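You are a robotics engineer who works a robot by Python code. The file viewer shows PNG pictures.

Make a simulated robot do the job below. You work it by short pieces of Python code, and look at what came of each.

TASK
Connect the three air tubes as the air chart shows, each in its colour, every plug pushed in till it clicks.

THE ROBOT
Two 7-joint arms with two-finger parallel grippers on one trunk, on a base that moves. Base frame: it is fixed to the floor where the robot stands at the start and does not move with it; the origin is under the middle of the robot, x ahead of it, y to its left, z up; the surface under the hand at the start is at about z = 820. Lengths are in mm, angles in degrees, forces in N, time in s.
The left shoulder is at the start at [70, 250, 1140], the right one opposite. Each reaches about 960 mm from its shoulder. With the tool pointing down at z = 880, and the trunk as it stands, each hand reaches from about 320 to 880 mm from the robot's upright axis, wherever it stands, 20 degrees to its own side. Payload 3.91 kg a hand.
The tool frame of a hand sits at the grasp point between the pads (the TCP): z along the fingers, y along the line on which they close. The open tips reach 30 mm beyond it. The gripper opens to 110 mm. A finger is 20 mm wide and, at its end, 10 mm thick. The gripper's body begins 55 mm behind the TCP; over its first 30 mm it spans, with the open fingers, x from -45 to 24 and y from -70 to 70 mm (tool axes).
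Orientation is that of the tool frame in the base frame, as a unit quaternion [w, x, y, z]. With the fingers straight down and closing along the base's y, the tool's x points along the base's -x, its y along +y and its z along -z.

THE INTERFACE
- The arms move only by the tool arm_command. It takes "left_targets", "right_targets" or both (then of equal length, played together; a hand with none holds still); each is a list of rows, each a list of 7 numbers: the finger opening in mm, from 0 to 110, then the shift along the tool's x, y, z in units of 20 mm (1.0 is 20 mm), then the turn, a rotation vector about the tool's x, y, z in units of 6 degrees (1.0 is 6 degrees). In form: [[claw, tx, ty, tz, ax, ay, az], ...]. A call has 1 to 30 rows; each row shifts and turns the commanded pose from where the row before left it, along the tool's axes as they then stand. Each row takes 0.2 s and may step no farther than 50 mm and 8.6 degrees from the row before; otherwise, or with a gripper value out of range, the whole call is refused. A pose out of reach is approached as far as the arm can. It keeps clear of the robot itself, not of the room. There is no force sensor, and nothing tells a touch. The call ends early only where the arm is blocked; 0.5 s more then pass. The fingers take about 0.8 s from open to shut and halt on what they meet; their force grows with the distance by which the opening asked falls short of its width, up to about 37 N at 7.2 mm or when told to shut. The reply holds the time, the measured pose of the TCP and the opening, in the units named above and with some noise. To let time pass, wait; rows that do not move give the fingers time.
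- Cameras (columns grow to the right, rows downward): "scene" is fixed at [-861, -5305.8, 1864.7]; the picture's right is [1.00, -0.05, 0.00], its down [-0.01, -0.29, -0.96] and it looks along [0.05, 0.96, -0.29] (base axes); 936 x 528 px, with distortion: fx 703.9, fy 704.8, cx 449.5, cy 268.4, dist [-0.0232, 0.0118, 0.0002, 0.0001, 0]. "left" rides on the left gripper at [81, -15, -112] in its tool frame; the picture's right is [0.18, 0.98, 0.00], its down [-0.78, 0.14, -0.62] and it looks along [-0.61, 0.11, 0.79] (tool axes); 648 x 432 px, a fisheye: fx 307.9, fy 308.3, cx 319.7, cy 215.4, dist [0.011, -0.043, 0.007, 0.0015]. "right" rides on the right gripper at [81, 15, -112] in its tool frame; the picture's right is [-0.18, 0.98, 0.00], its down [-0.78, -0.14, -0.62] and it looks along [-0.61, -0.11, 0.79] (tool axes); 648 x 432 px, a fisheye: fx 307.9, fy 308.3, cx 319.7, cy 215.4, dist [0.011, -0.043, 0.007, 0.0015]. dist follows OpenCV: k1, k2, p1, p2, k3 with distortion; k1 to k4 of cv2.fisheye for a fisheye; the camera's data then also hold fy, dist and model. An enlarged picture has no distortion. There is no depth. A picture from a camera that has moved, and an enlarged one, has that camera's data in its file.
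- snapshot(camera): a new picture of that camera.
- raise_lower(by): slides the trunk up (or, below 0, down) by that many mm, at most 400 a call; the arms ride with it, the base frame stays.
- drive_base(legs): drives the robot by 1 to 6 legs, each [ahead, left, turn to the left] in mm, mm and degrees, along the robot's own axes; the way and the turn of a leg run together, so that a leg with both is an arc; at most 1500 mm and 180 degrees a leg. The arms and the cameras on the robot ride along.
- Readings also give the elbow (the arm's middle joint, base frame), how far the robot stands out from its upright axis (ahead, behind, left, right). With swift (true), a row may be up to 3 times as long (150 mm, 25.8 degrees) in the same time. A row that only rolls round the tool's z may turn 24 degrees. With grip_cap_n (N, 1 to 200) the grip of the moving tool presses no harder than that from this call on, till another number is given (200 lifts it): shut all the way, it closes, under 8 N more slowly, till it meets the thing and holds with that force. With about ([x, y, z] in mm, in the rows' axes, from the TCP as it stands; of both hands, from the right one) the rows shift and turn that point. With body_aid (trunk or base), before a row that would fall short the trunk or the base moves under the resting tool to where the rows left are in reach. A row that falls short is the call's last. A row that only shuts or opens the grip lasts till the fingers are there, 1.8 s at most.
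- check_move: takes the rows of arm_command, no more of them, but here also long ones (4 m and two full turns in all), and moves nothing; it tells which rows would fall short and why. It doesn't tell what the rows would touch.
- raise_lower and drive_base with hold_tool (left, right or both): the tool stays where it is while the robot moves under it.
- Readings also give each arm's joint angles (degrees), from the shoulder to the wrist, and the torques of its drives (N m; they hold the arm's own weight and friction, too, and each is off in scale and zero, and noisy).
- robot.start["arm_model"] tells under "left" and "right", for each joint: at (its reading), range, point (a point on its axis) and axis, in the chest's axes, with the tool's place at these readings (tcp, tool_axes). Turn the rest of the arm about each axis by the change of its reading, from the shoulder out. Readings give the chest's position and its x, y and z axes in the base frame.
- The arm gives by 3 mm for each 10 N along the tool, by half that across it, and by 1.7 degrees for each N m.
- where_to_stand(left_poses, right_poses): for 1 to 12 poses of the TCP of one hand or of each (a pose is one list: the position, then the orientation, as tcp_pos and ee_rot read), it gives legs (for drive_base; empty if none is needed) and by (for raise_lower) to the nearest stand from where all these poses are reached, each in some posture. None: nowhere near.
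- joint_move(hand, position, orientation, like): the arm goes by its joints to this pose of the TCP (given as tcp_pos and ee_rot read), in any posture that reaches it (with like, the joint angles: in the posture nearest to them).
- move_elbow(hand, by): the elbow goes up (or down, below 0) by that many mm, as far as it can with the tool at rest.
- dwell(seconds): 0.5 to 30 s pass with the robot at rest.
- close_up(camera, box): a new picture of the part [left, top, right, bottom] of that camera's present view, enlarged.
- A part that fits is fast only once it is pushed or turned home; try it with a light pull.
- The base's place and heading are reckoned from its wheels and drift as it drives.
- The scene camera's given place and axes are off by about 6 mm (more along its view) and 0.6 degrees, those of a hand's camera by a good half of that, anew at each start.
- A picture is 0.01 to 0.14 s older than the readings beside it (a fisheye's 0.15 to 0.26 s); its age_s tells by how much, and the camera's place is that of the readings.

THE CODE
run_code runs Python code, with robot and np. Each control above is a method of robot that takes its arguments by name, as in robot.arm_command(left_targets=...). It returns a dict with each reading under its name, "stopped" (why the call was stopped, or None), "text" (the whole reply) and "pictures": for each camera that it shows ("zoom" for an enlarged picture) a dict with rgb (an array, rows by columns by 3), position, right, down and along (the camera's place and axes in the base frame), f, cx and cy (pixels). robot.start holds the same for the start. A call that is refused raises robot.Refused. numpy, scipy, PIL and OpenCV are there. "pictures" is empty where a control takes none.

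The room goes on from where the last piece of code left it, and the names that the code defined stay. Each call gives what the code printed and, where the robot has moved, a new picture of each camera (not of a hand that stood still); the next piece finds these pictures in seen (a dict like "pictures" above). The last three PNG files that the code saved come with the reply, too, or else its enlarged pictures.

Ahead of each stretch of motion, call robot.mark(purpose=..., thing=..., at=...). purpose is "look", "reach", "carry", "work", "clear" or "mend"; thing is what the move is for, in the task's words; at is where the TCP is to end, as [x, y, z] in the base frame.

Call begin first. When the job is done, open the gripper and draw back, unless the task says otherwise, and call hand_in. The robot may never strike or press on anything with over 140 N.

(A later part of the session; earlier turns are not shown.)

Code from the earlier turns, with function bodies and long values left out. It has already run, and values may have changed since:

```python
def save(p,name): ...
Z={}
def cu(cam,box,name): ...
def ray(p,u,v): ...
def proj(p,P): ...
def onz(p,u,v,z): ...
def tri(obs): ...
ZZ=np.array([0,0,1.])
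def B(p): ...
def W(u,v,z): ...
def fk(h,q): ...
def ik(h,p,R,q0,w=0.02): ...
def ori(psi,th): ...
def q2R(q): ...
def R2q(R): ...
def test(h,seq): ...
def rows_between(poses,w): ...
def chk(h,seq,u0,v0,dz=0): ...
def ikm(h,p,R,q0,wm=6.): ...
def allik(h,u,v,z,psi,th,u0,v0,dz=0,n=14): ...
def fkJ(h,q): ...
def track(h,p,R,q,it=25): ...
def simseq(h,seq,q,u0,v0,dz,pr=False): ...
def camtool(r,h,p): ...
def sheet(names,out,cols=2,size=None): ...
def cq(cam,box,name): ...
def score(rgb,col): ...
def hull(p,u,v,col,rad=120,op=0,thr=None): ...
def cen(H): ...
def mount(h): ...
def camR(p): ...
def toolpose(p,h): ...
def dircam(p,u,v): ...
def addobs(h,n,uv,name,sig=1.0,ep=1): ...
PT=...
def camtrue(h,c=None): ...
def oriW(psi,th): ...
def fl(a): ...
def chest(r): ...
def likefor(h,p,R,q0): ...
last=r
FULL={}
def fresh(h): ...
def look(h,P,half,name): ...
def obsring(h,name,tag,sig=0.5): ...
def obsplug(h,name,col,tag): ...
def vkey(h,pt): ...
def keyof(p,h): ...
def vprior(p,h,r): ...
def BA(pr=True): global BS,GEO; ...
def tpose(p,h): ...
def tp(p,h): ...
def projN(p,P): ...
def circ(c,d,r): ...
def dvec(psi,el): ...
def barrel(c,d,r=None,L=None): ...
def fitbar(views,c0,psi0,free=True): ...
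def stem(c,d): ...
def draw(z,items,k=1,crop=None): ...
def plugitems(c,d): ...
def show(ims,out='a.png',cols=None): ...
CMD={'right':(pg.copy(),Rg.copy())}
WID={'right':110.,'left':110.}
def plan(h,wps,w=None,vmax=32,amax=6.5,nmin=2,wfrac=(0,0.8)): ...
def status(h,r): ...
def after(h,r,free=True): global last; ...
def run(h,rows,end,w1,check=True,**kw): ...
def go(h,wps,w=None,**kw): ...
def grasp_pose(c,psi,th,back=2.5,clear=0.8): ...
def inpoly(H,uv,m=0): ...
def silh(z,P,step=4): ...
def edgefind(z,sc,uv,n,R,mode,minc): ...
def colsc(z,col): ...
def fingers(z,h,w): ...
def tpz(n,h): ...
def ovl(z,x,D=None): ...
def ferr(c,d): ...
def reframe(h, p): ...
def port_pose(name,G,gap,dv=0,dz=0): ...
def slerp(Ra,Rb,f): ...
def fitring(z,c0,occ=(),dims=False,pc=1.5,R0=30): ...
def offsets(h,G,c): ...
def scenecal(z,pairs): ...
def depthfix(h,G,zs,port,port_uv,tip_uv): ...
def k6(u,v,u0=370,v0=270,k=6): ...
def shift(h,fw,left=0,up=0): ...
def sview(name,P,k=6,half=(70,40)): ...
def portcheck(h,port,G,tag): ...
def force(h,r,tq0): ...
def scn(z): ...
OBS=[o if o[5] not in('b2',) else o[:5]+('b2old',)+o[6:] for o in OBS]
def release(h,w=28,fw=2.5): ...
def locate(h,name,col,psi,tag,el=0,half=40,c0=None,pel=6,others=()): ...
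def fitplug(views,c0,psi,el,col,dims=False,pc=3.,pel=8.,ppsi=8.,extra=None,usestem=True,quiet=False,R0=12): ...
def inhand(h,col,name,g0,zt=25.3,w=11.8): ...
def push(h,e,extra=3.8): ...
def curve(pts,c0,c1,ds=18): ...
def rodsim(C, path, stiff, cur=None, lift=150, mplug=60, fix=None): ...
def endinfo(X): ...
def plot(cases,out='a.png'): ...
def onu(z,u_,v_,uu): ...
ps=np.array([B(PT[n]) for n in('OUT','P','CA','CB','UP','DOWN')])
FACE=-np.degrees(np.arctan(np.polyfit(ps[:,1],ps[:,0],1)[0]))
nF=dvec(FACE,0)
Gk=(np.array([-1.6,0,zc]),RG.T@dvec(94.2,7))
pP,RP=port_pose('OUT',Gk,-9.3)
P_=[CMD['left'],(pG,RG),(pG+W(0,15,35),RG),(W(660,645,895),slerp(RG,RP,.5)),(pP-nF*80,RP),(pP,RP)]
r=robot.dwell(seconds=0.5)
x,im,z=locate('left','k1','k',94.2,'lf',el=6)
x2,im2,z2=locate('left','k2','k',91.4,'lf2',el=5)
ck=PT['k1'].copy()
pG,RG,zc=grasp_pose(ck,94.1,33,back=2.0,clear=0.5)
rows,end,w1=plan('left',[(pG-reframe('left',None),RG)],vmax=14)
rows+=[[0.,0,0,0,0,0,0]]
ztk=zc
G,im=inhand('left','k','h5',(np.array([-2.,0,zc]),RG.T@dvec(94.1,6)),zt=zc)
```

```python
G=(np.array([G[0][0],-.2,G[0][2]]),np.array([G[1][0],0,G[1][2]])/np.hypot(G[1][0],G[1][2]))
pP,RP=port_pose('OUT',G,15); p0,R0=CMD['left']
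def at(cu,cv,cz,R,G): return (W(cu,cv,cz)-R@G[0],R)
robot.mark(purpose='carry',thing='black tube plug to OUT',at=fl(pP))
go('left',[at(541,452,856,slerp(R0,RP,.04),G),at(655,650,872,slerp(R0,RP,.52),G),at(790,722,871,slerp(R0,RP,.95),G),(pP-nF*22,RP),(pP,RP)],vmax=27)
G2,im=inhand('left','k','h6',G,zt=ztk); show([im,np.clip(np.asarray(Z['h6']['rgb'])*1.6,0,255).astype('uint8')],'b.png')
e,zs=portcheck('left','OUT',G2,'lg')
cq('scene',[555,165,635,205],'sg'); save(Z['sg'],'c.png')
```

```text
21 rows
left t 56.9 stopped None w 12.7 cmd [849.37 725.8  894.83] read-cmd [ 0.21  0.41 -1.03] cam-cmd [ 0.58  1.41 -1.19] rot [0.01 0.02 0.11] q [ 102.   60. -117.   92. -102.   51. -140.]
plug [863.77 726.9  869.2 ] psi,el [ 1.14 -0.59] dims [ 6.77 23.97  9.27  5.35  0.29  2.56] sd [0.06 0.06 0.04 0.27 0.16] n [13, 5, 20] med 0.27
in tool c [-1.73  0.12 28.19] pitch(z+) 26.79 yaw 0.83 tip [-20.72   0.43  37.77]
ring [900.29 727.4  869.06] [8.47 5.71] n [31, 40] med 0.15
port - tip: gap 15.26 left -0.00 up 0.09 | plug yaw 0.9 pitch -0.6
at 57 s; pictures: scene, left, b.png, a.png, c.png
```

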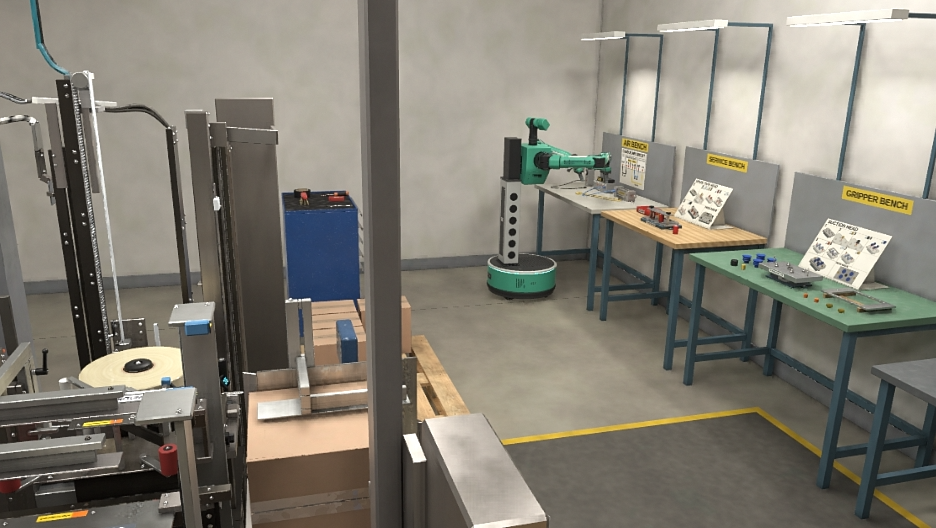

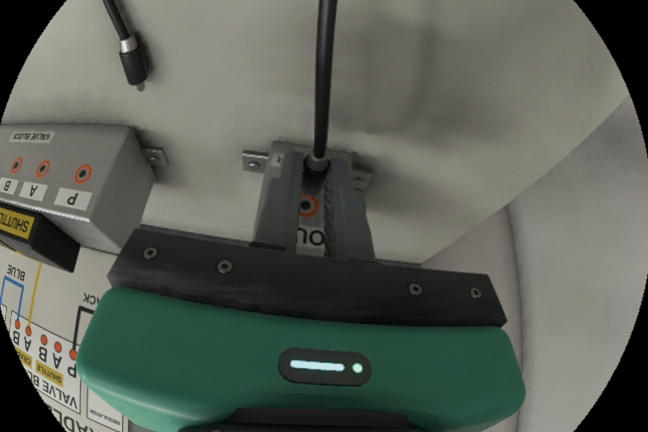

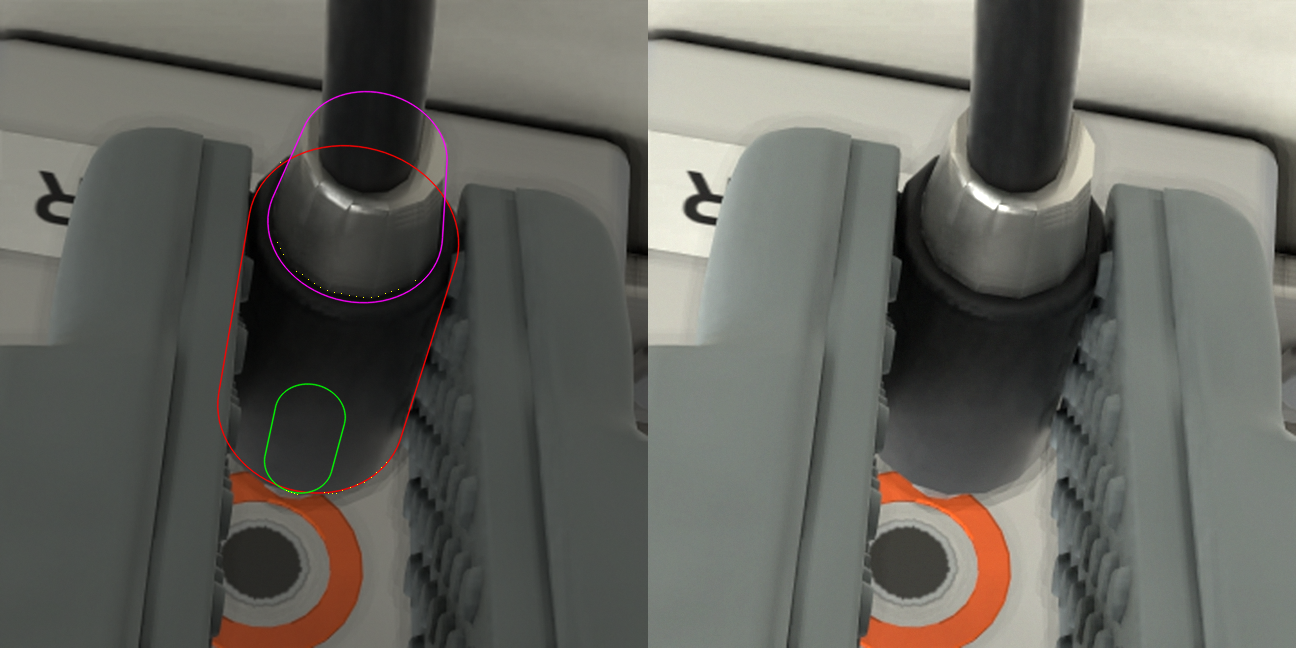

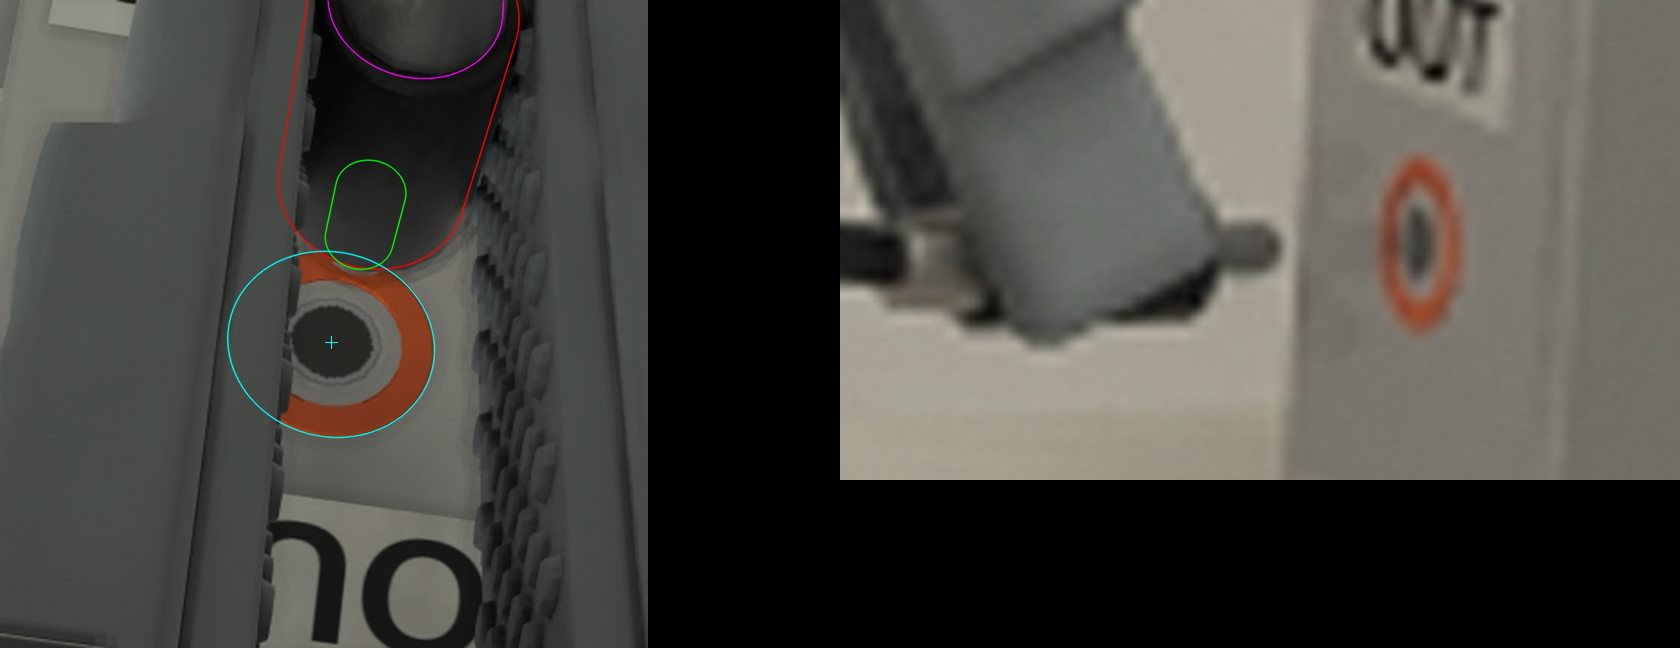

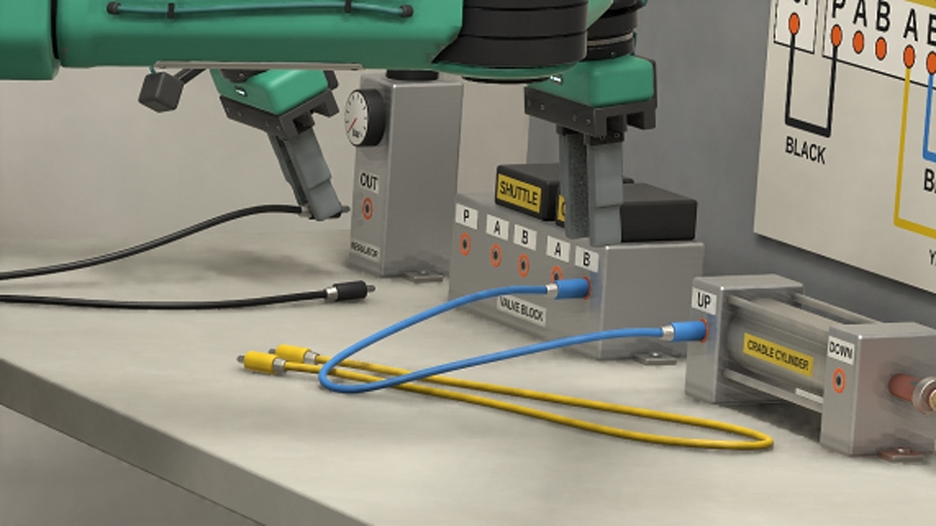

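```python
pt,Rt=tpose(FULL['left'],'left')
zs,_=sview('sh',pt+ZZ*60)
def box(x0,x1,y0,y1,z0,z1): return np.array([[x,y,z] for x in(x0,x1) for y in(y0,y1) for z in(z0,z1)])@Rt.T+pt
off=np.array([0,0,0.])
gc=W(887.3,726,938.5)
it=[(circ(gc,nF,22.5),(255,0,0)),(PT['OUT'][None],(0,255,0)),(box(-23,23,-57,57,-71,-55),(0,255,255)),(stem(pt+Rt@G2[0],Rt@G2[1]),(0,255,0))]
u,v=np.round(projN(zs,(pt+ZZ*40)[None])[0]).astype(int); k=4
a=draw(zs,it,k=k)[(v-110)*k:(v+130)*k,(u-130)*k:(u+110)*k]; b=np.clip(draw(zs,[],k=k)[(v-110)*k:(v+130)*k,(u-130)*k:(u+110)*k]*1.5,0,255).astype('uint8')
show([a,b]); print(u-130,v-110)
```

```text
336 187
at 57 s; pictures: a.png
```

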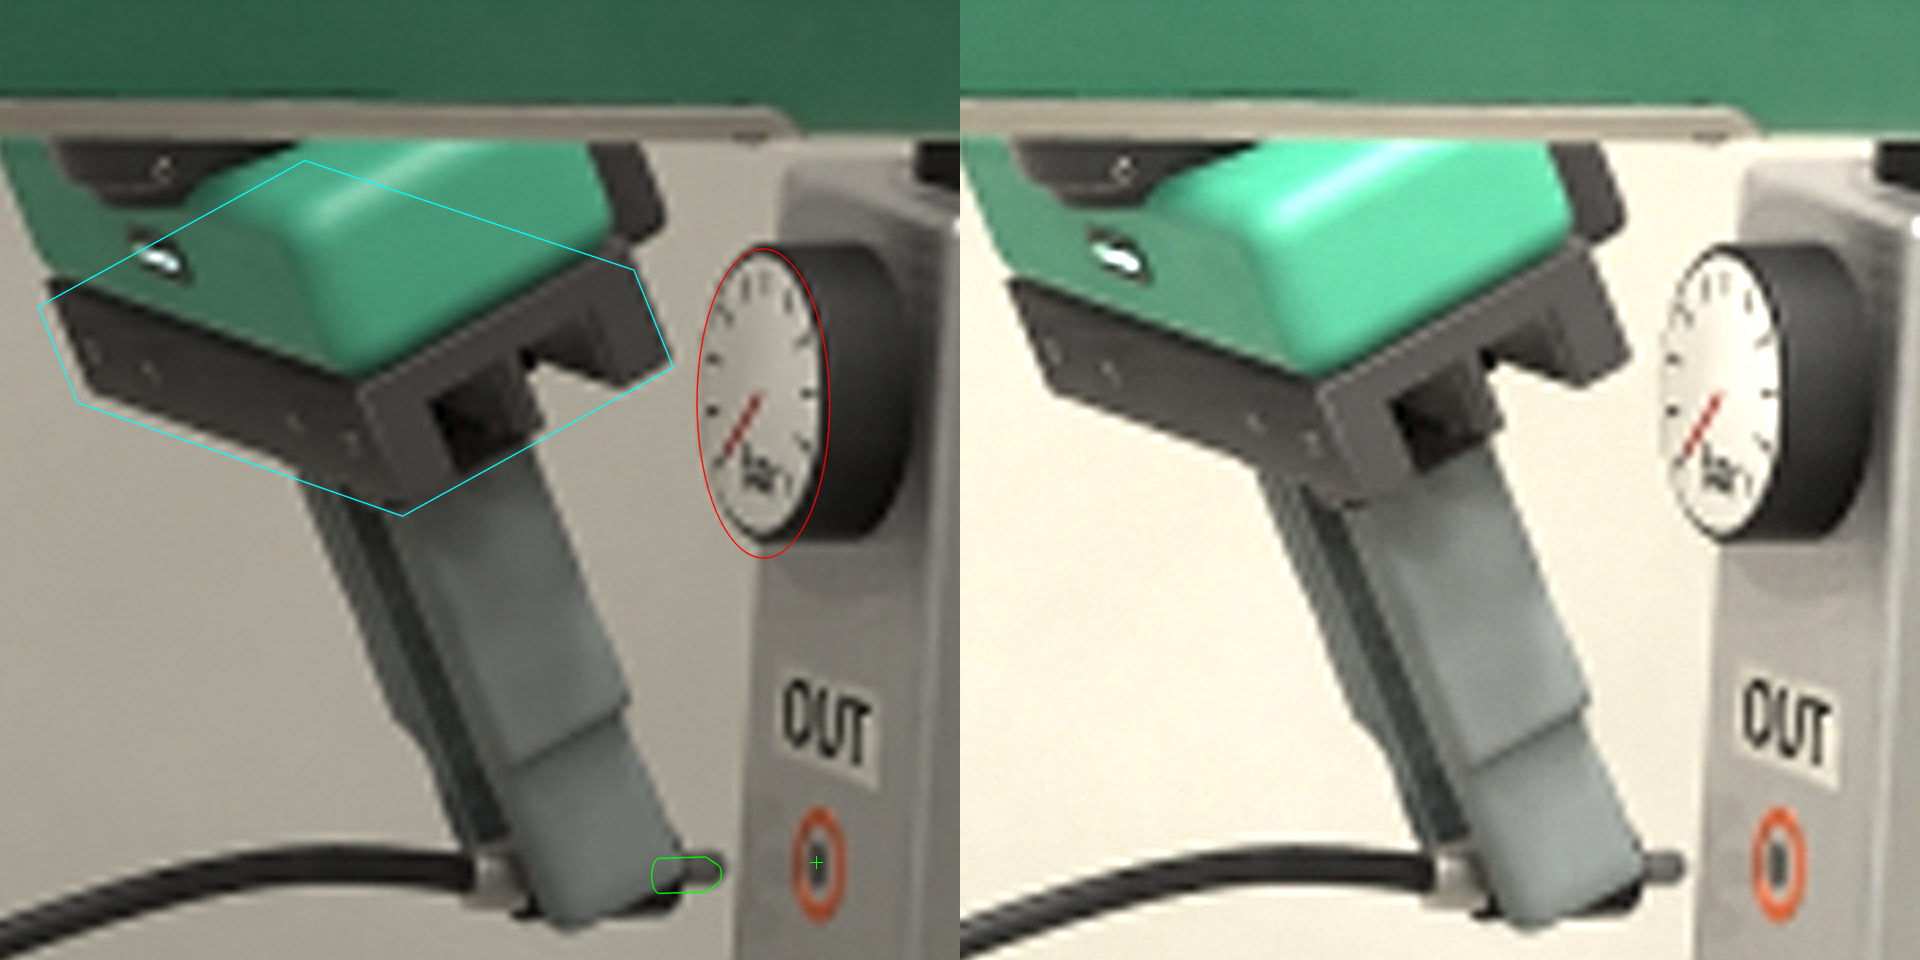

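```python
G=(np.array([G2[0][0],-.2,G2[0][2]]),np.array([G2[1][0],0,G2[1][2]])/np.hypot(G2[1][0],G2[1][2]))
R=CMD['left'][1]
robot.mark(purpose='work',thing='black tube plug into OUT',at=fl(shift('left',15.3+9.3,.6,-.2)))
go('left',[(shift('left',12.3,.6,-.2),R)],vmax=5)
e,zs=portcheck('left','OUT',G,'lh')
```

```text
5 rows
left t 58.4 stopped None w 12.6 cmd [861.67 726.46 894.63] read-cmd [-0.01  0.13 -0.23] cam-cmd [ 0.41  1.12 -1.94] rot [-0.06 -0.06  0.04] q [ 102.   58. -118.   90. -100.   50. -142.]
ring [900.24 725.93 870.15] [8.47 5.71] n [23, 22] med 0.25
port - tip: gap 3.07 left -1.13 up 1.32 | plug yaw -0.0 pitch -0.5
at 58 s; pictures: scene, left, a.png
```

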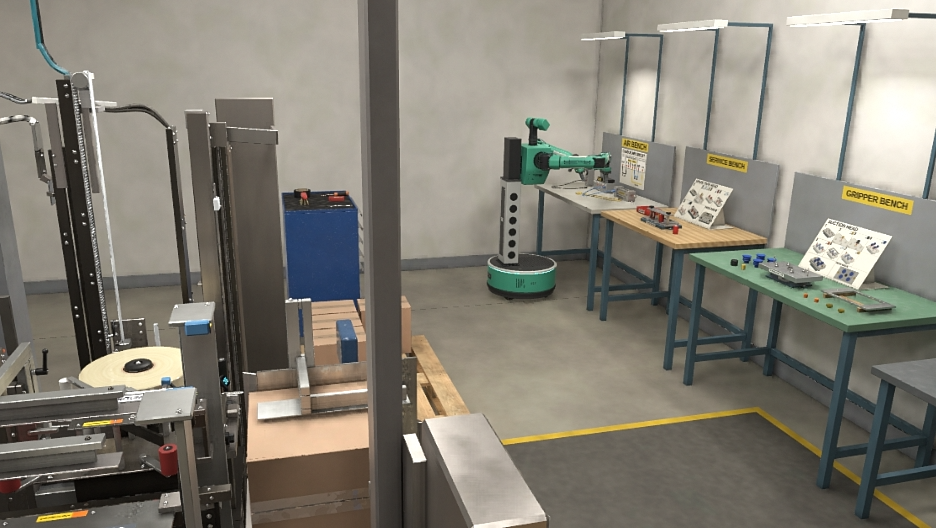

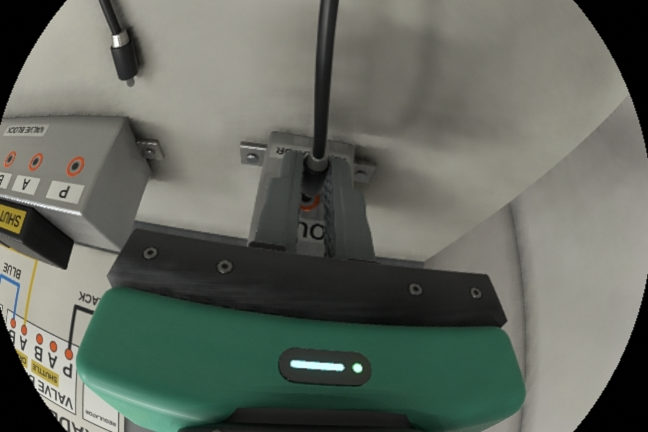

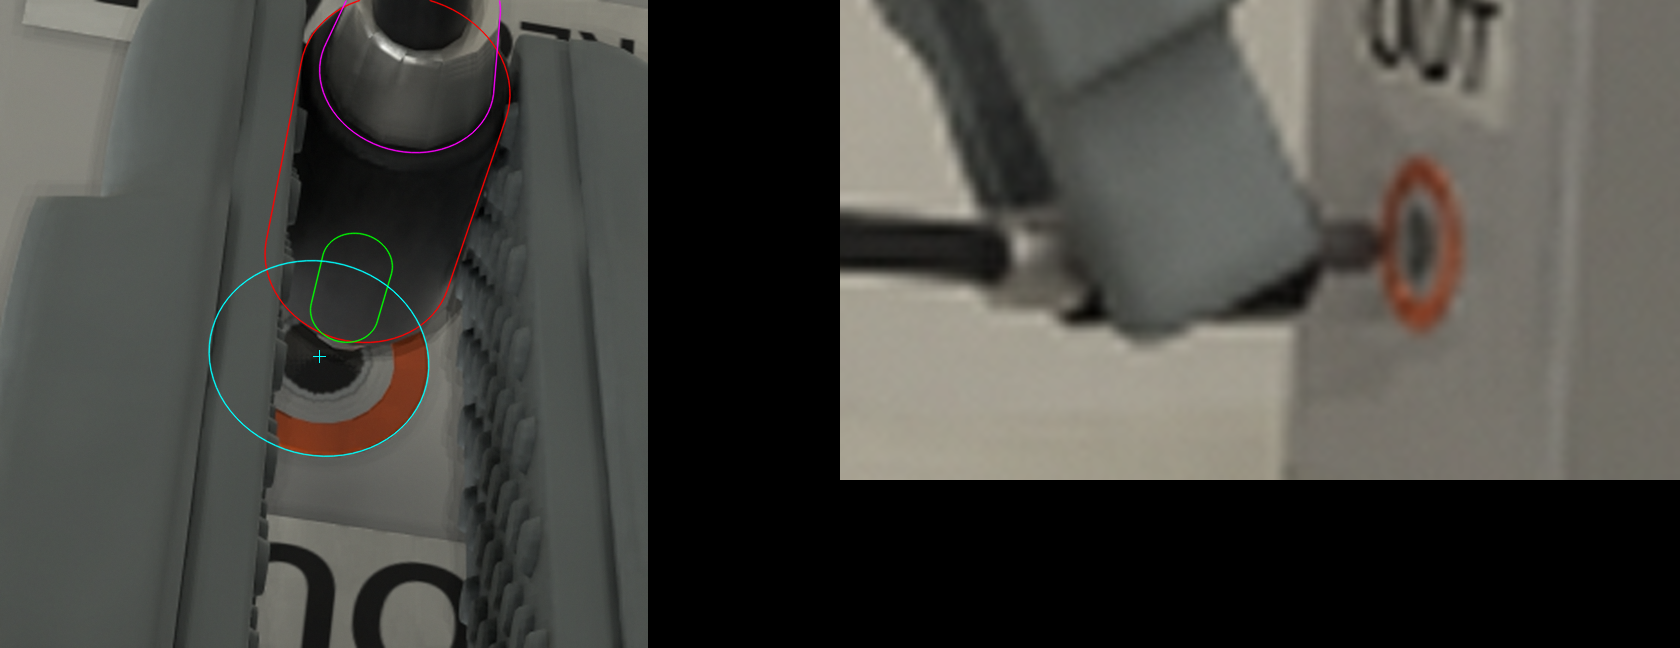

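```python
tq0=push('left',np.array([3.0,-1.1,0.6]),extra=5.5)
e,zs=portcheck('left','OUT',G,'li')
```

```text
8 rows
left t 60.1 stopped None w 12.6 cmd [879.47 725.45 895.23] read-cmd [-4.9  -0.56 -0.03] cam-cmd [-5.99  0.92  0.1 ] rot [-0.03  0.77  0.07] q [ 101.   56. -118.   86.  -98.   51. -144.]
force by hand (bench axes) [13.04  0.69  2.37]
ring [900.24 725.76 871.16] [8.47 5.71] n [2, 0] med 0.09
port - tip: gap -8.72 left 0.18 up 1.12 | plug yaw 0.0 pitch -1.4
at 60 s; pictures: scene, left, a.png
```

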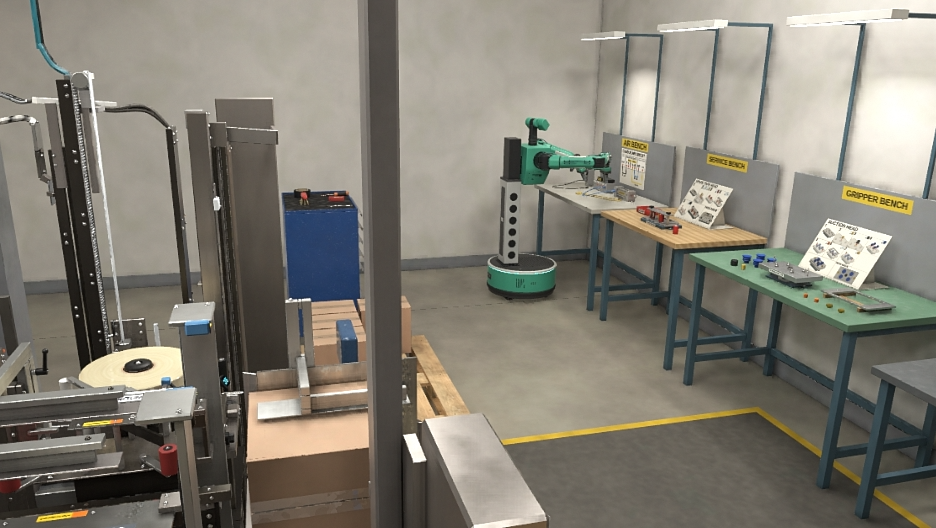

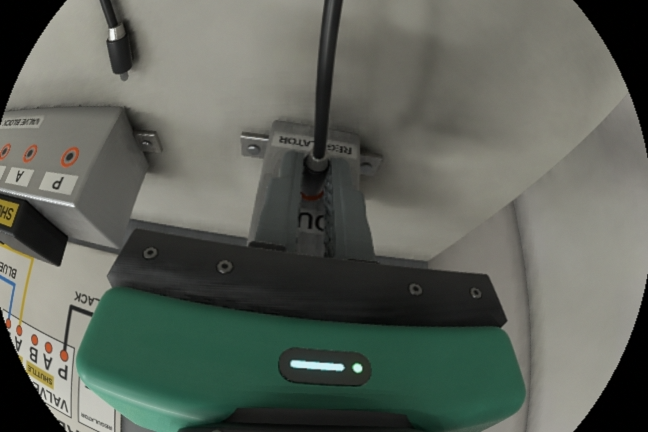

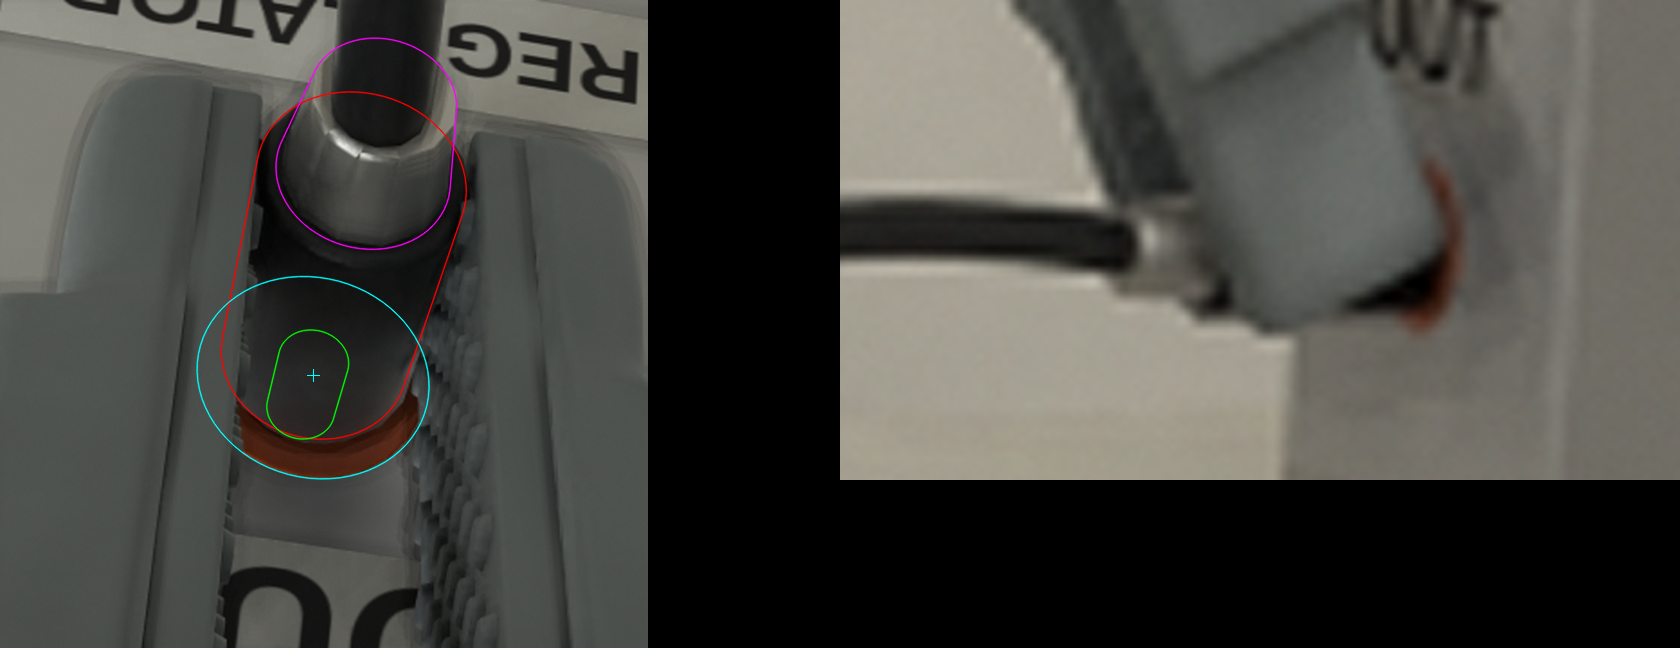

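```python
go('left',[(shift('left',2.0,0,0),R)],vmax=2); force('left',last,tq0)
e,zs=portcheck('left','OUT',G,'lj')
```

```text
2 rows
left t 60.6 stopped None w 12.6 cmd [881.47 725.46 895.23] read-cmd [-6.81 -0.59  0.07] cam-cmd [-7.02  1.61 -0.89] rot [0.06 0.97 0.12] q [ 101.   56. -118.   86.  -98.   51. -144.]
force by hand (bench axes) [18.46 -0.08  2.  ]
ring [899.85 725.9  870.08] [8.47 5.71] n [1, 0] med 0.04
port - tip: gap -9.55 left -0.08 up 0.61 | plug yaw 0.1 pitch -1.6
at 61 s; pictures: scene, a.png
```

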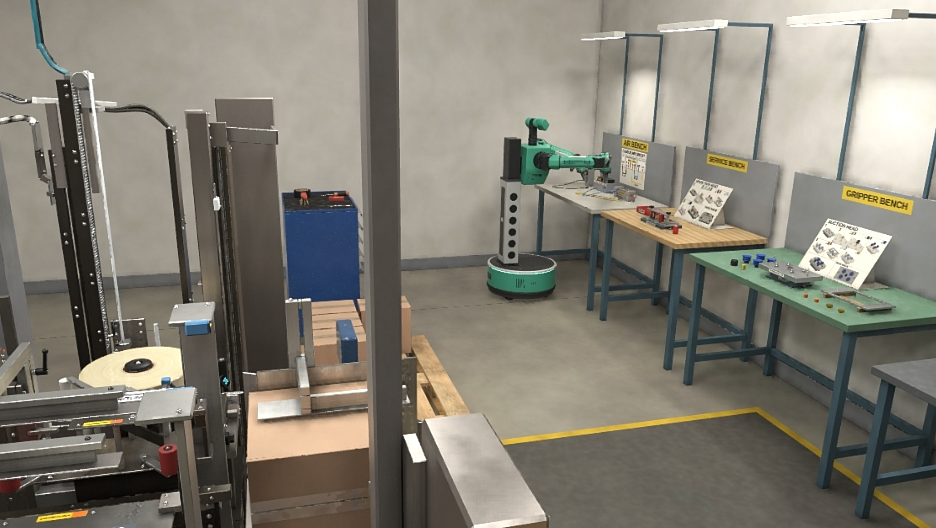

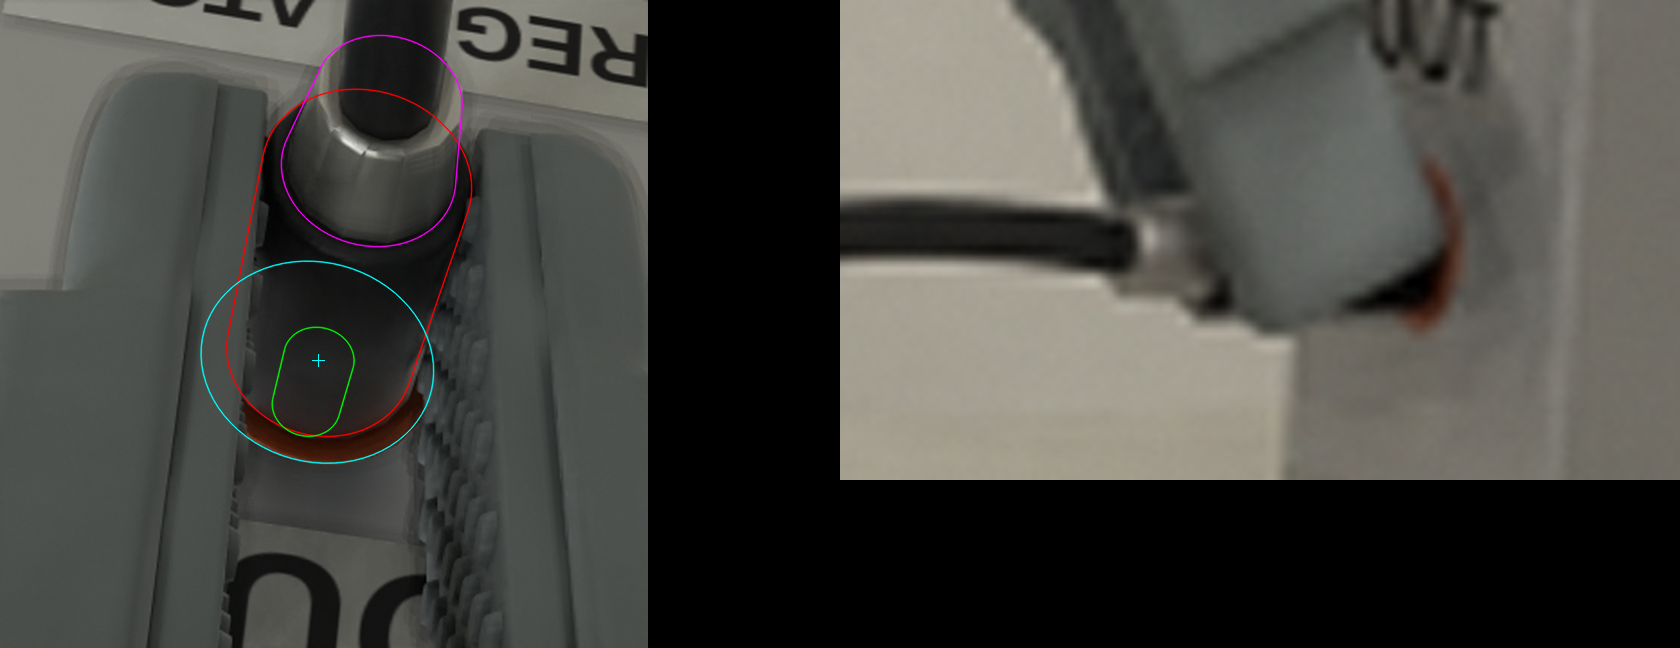

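```python
def pull(h,back):
    R=CMD[h][1]; rows,end,w1=plan(h,[(shift(h,-back,0,0),R)],vmax=4); rows+=[[0.,0,0,0,0,0,0]]; run(h,rows,end,w1); force(h,last,tq0)
robot.mark(purpose='work',thing='black tube plug in OUT, light pull',at=fl(shift('left',-7)))
pull('left',10)
e,zs=portcheck('left','OUT',G,'lk')
c0=onz(tp(FULL['left'],'left'),120,56,827.5); print(B(c0))
x,im,z=locate('left','k2','k',15,'ll',el=3,c0=c0); show([im],'b.png')
```

```text
left t 62.1 stopped None w 12.6 cmd [871.47 725.41 895.23] read-cmd [ 2.68 -0.55 -0.53] cam-cmd [ 2.5   2.03 -1.11] rot [ 0.03 -0.11  0.06] q [ 101.   57. -118.   88.  -99.   50. -143.]
force by hand (bench axes) [-9.77 -0.68  4.79]
ring [899.86 726.26 870.22] [8.47 5.71] n [8, 0] med 0.14
port - tip: gap -9.54 left 0.09 up 0.47 | plug yaw 0.1 pitch -0.4
[850.84 600.44 827.5 ]
plug [841.45 607.83 837.26] psi,el [-2.7   4.72] dims [ 6.77 23.97  9.27  5.35  0.29  2.56] sd [0.28 0.24 0.33 0.5  0.61] n [107, 5, 23] med 0.23
at 62 s; pictures: scene, a.png, b.png
```

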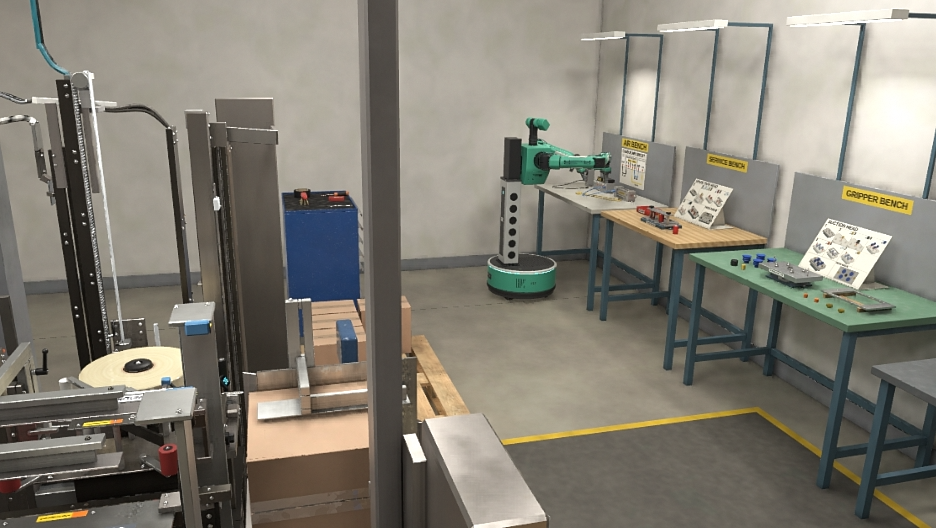

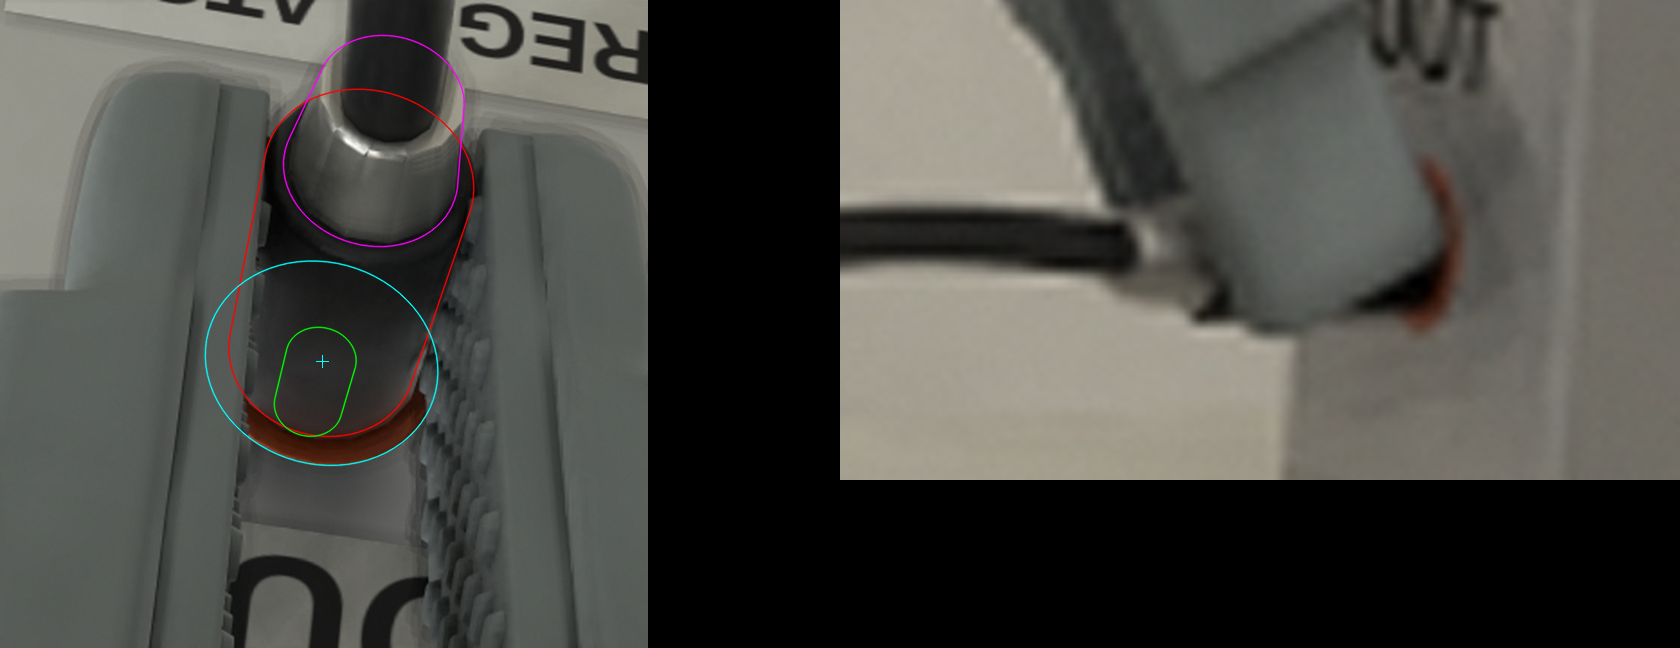

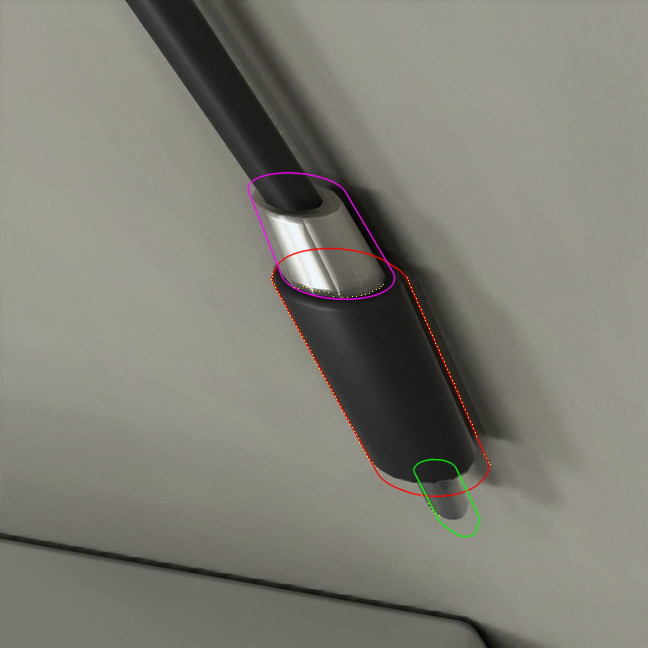

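```python
ck=onz(z,372,368,827.6); a=onz(z,295,197,827);b=onz(z,453,510,828); d=B(b-a); psi=np.degrees(np.arctan2(d[1],d[0])); print(B(ck),psi)
OBS=[o if o[5]!='k2' else o[:5]+('k2old',)+o[6:] for o in OBS]; PT['k2old']=PT['k2'].copy(); PT['k2']=ck
def seq(h,parts):
    # parts: list of functions giving (rows,end,w) from the running CMD/WID
    C0,W0=CMD[h],WID[h]; rows=[]
    for f in parts:
        r_,end,w1=f(); rows+=r_; CMD[h]=end; WID[h]=w1
    CMD[h],WID[h]=C0,W0; return rows,end,w1
def hold(h,n=1): return [[float(WID[h]),0,0,0,0,0,0]]*n,CMD[h],WID[h]
pG,RG,zc=grasp_pose(ck,psi,14); p0,R0=CMD['left']
robot.mark(purpose='clear',thing='black tube plug in OUT',at=fl(p0-R0[:,2]*32))
run('left',*release('left',fw=2.5))
robot.mark(purpose='reach',thing='second black tube plug',at=fl(pG))
p0,R0=CMD['left']
run('left',*seq('left',[lambda:plan('left',[(p0-R0[:,2]*30-nF*4,R0),(W(838,665,922),slerp(R0,RG,.5)),(pG-RG[:,2]*32,RG)],vmax=24),lambda:hold('left')]))
x,im,z=locate('left','k2','k',psi,'lm',el=3); show([im,np.clip(np.asarray(z['rgb'])*1.5,0,255).astype('uint8')])
```

```text
[847.41 597.79 827.6 ] -4.807540099649366
left t 62.9 stopped None w 28.8 cmd [873.97 725.43 895.23] read-cmd [ 0.06 -0.13 -1.13] cam-cmd [-0.12  1.68 -1.26] rot [-0.05 -0.15  0.07] q [ 101.   56. -118.   88.  -99.   50. -143.]
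left t 65.3 stopped None w 28.8 cmd [830.91 599.18 883.68] read-cmd [ 0.52 -0.41  0.22] cam-cmd [-0.01 -0.13 -0.07] rot [-0.03 -0.05  0.07] q [ 102.   47. -118.   94.  -93.   60. -136.]
plug [847.74 597.64 826.38] psi,el [-3.34  3.41] dims [ 6.76 23.97  9.27  5.35  0.29  2.56] sd [0.25 0.05 0.28 0.09 0.18] n [137, 51, 27] med 0.35
at 65 s; pictures: scene, left, a.png
```

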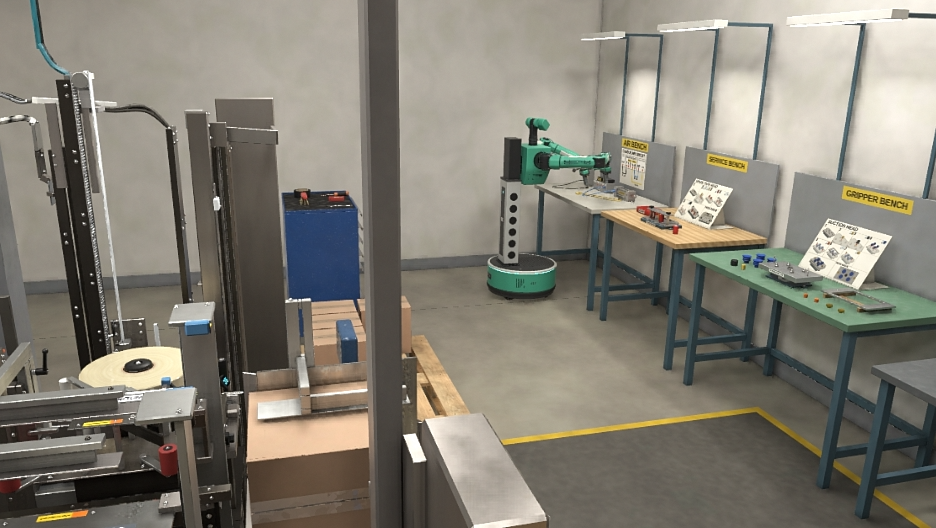

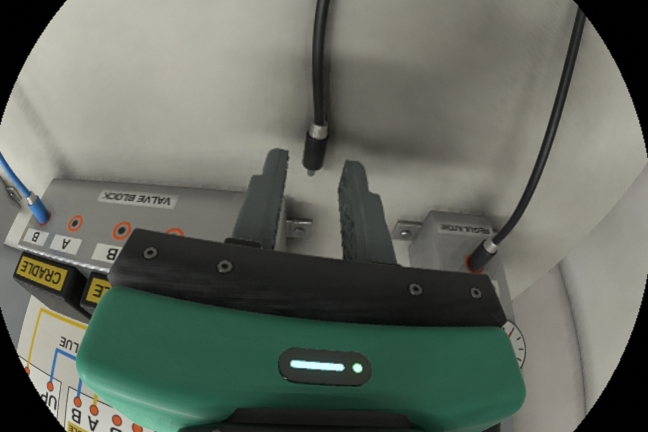

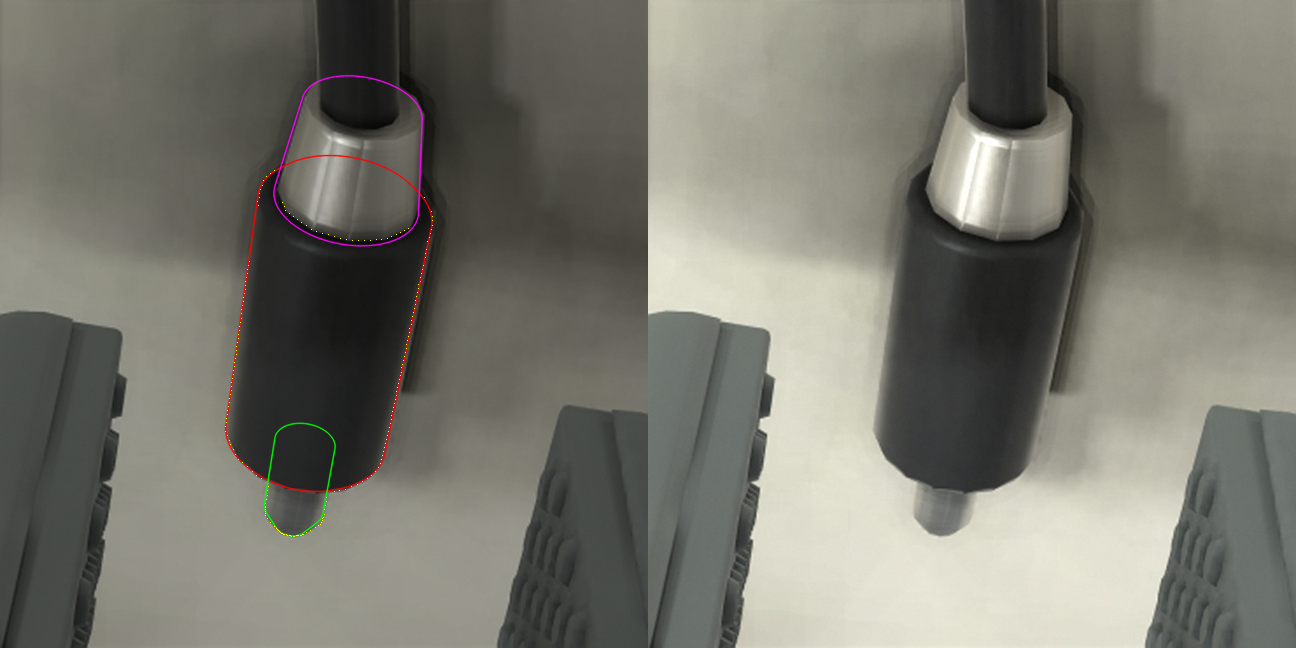

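```python
ck=W(846.9,597.7,827.5); pG,RG,zc=grasp_pose(ck,-3.4,13,back=3.0,clear=0.6); print(zc,B(reframe('left',None)))
rows,end,w1=plan('left',[(pG-0.5*reframe('left',None),RG)],vmax=14); rows+=[[0.,0,0,0,0,0,0]]
run('left',rows,end,0.); ztk=zc
G,im=inhand('left','k','h7',(np.array([-3.,0,zc]),RG.T@dvec(-3.4,3.4)),zt=zc)
show([im,np.clip(np.asarray(Z['h7']['rgb'])*1.6,0,255).astype('uint8')])
```

```text
26.22767937319589 [ 0.26 -0.27  0.08]
left t 67.1 stopped None w 12.5 cmd [837.96 598.36 852.34] read-cmd [ 0.29  0.46 -1.64] cam-cmd [0.6  0.52 0.37] rot [-0.1   0.26  0.01] q [  98.   45. -118.   90.  -93.   59. -136.]
plug [848.1  598.09 827.02] psi,el [-4.29  3.12] dims [ 6.77 23.97  9.27  5.35  0.29  2.56] sd [0.05 0.03 0.04 0.13 0.12] n [24, 36, 26] med 0.41
in tool c [-4.   -0.16 26.23] pitch(z+) 9.7 yaw -0.93 tip [-24.96  -0.51  29.81]
at 67 s; pictures: scene, left, a.png
```

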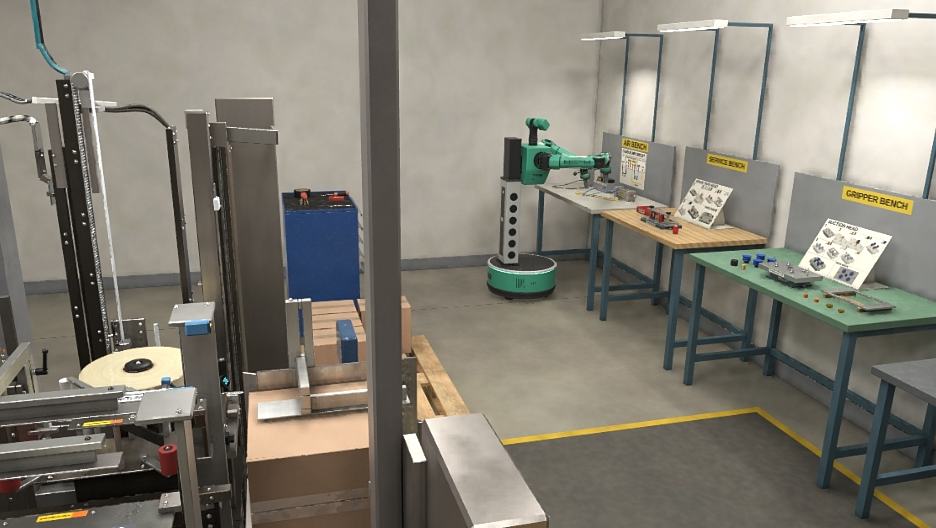

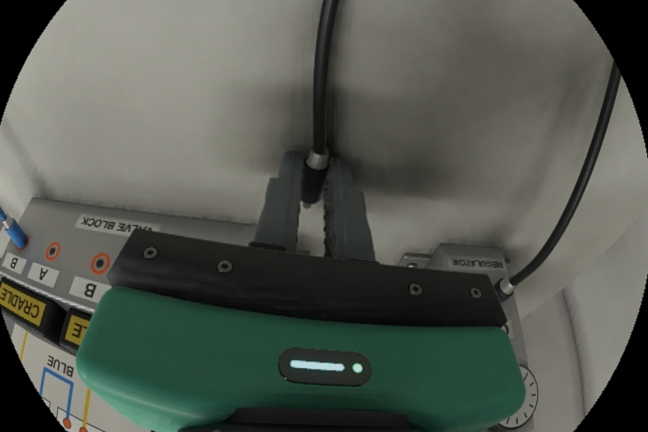

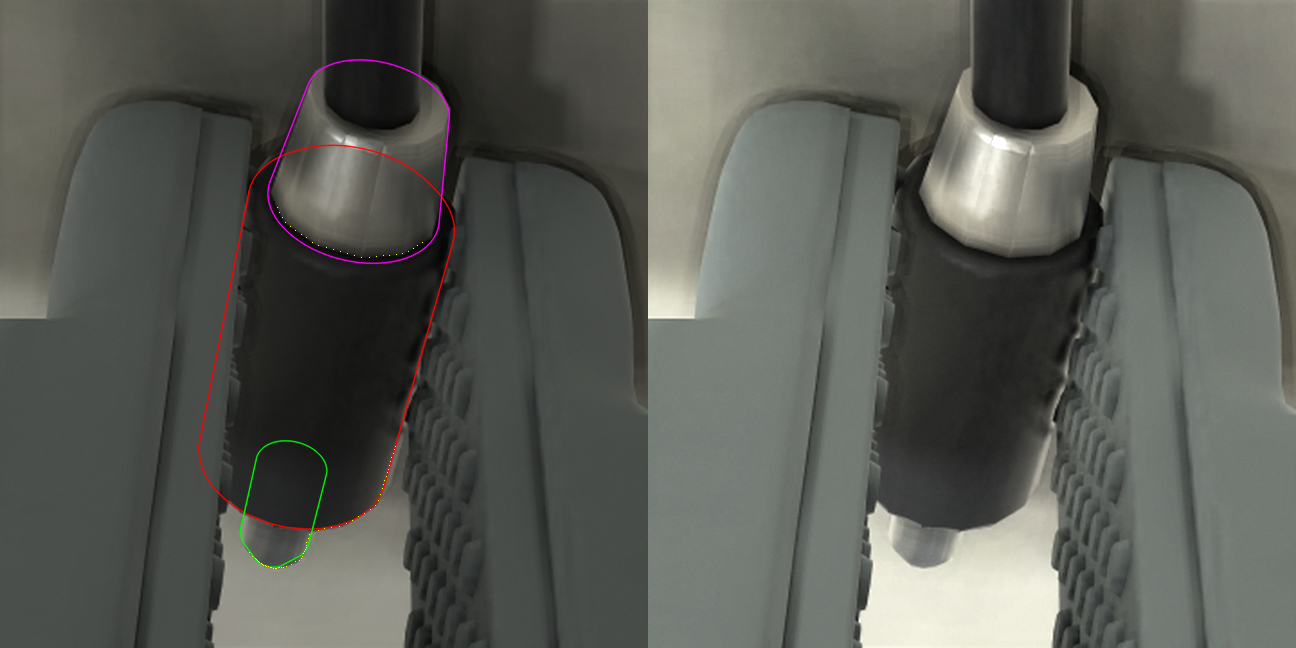

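```python
pP,RP=port_pose('P',G,5,dv=-0.4,dz=0.5); p0,R0=CMD['left']
robot.mark(purpose='carry',thing='black tube plug to P',at=fl(pP))
run('left',*seq('left',[lambda:plan('left',[(p0+W(0,-8,22),slerp(R0,RP,.3)),(pP-nF*20,RP),(pP,RP)],vmax=14),lambda:hold('left')]))
G2,im=inhand('left','k','h8',G,zt=ztk); show([im],'b.png')
e,zs=portcheck('left','P',G2,'ln')
```

```text
left t 69.4 stopped None w 12.5 cmd [866.15 554.71 896.1 ] read-cmd [ 0.3  -0.94 -0.1 ] cam-cmd [-1.64  0.4   0.54] rot [-0.06 -0.01  0.02] q [ 101.   38. -115.   84.  -86.   66. -133.]
plug [873.34 554.97 871.06] psi,el [-0.57  1.72] dims [ 6.77 23.97  9.27  5.35  0.29  2.57] sd [0.05 0.05 0.04 0.16 0.14] n [14, 38, 14] med 0.39
in tool c [-3.53  0.38 26.22] pitch(z+) 7.92 yaw -1.77 tip [-24.58  -0.28  29.15]
ring [900.38 555.52 869.61] [8.47 5.71] n [27, 31] med 0.23
port - tip: gap 5.78 left 0.73 up -2.08 | plug yaw -0.9 pitch 1.7
at 70 s; pictures: scene, left, b.png, a.png
```

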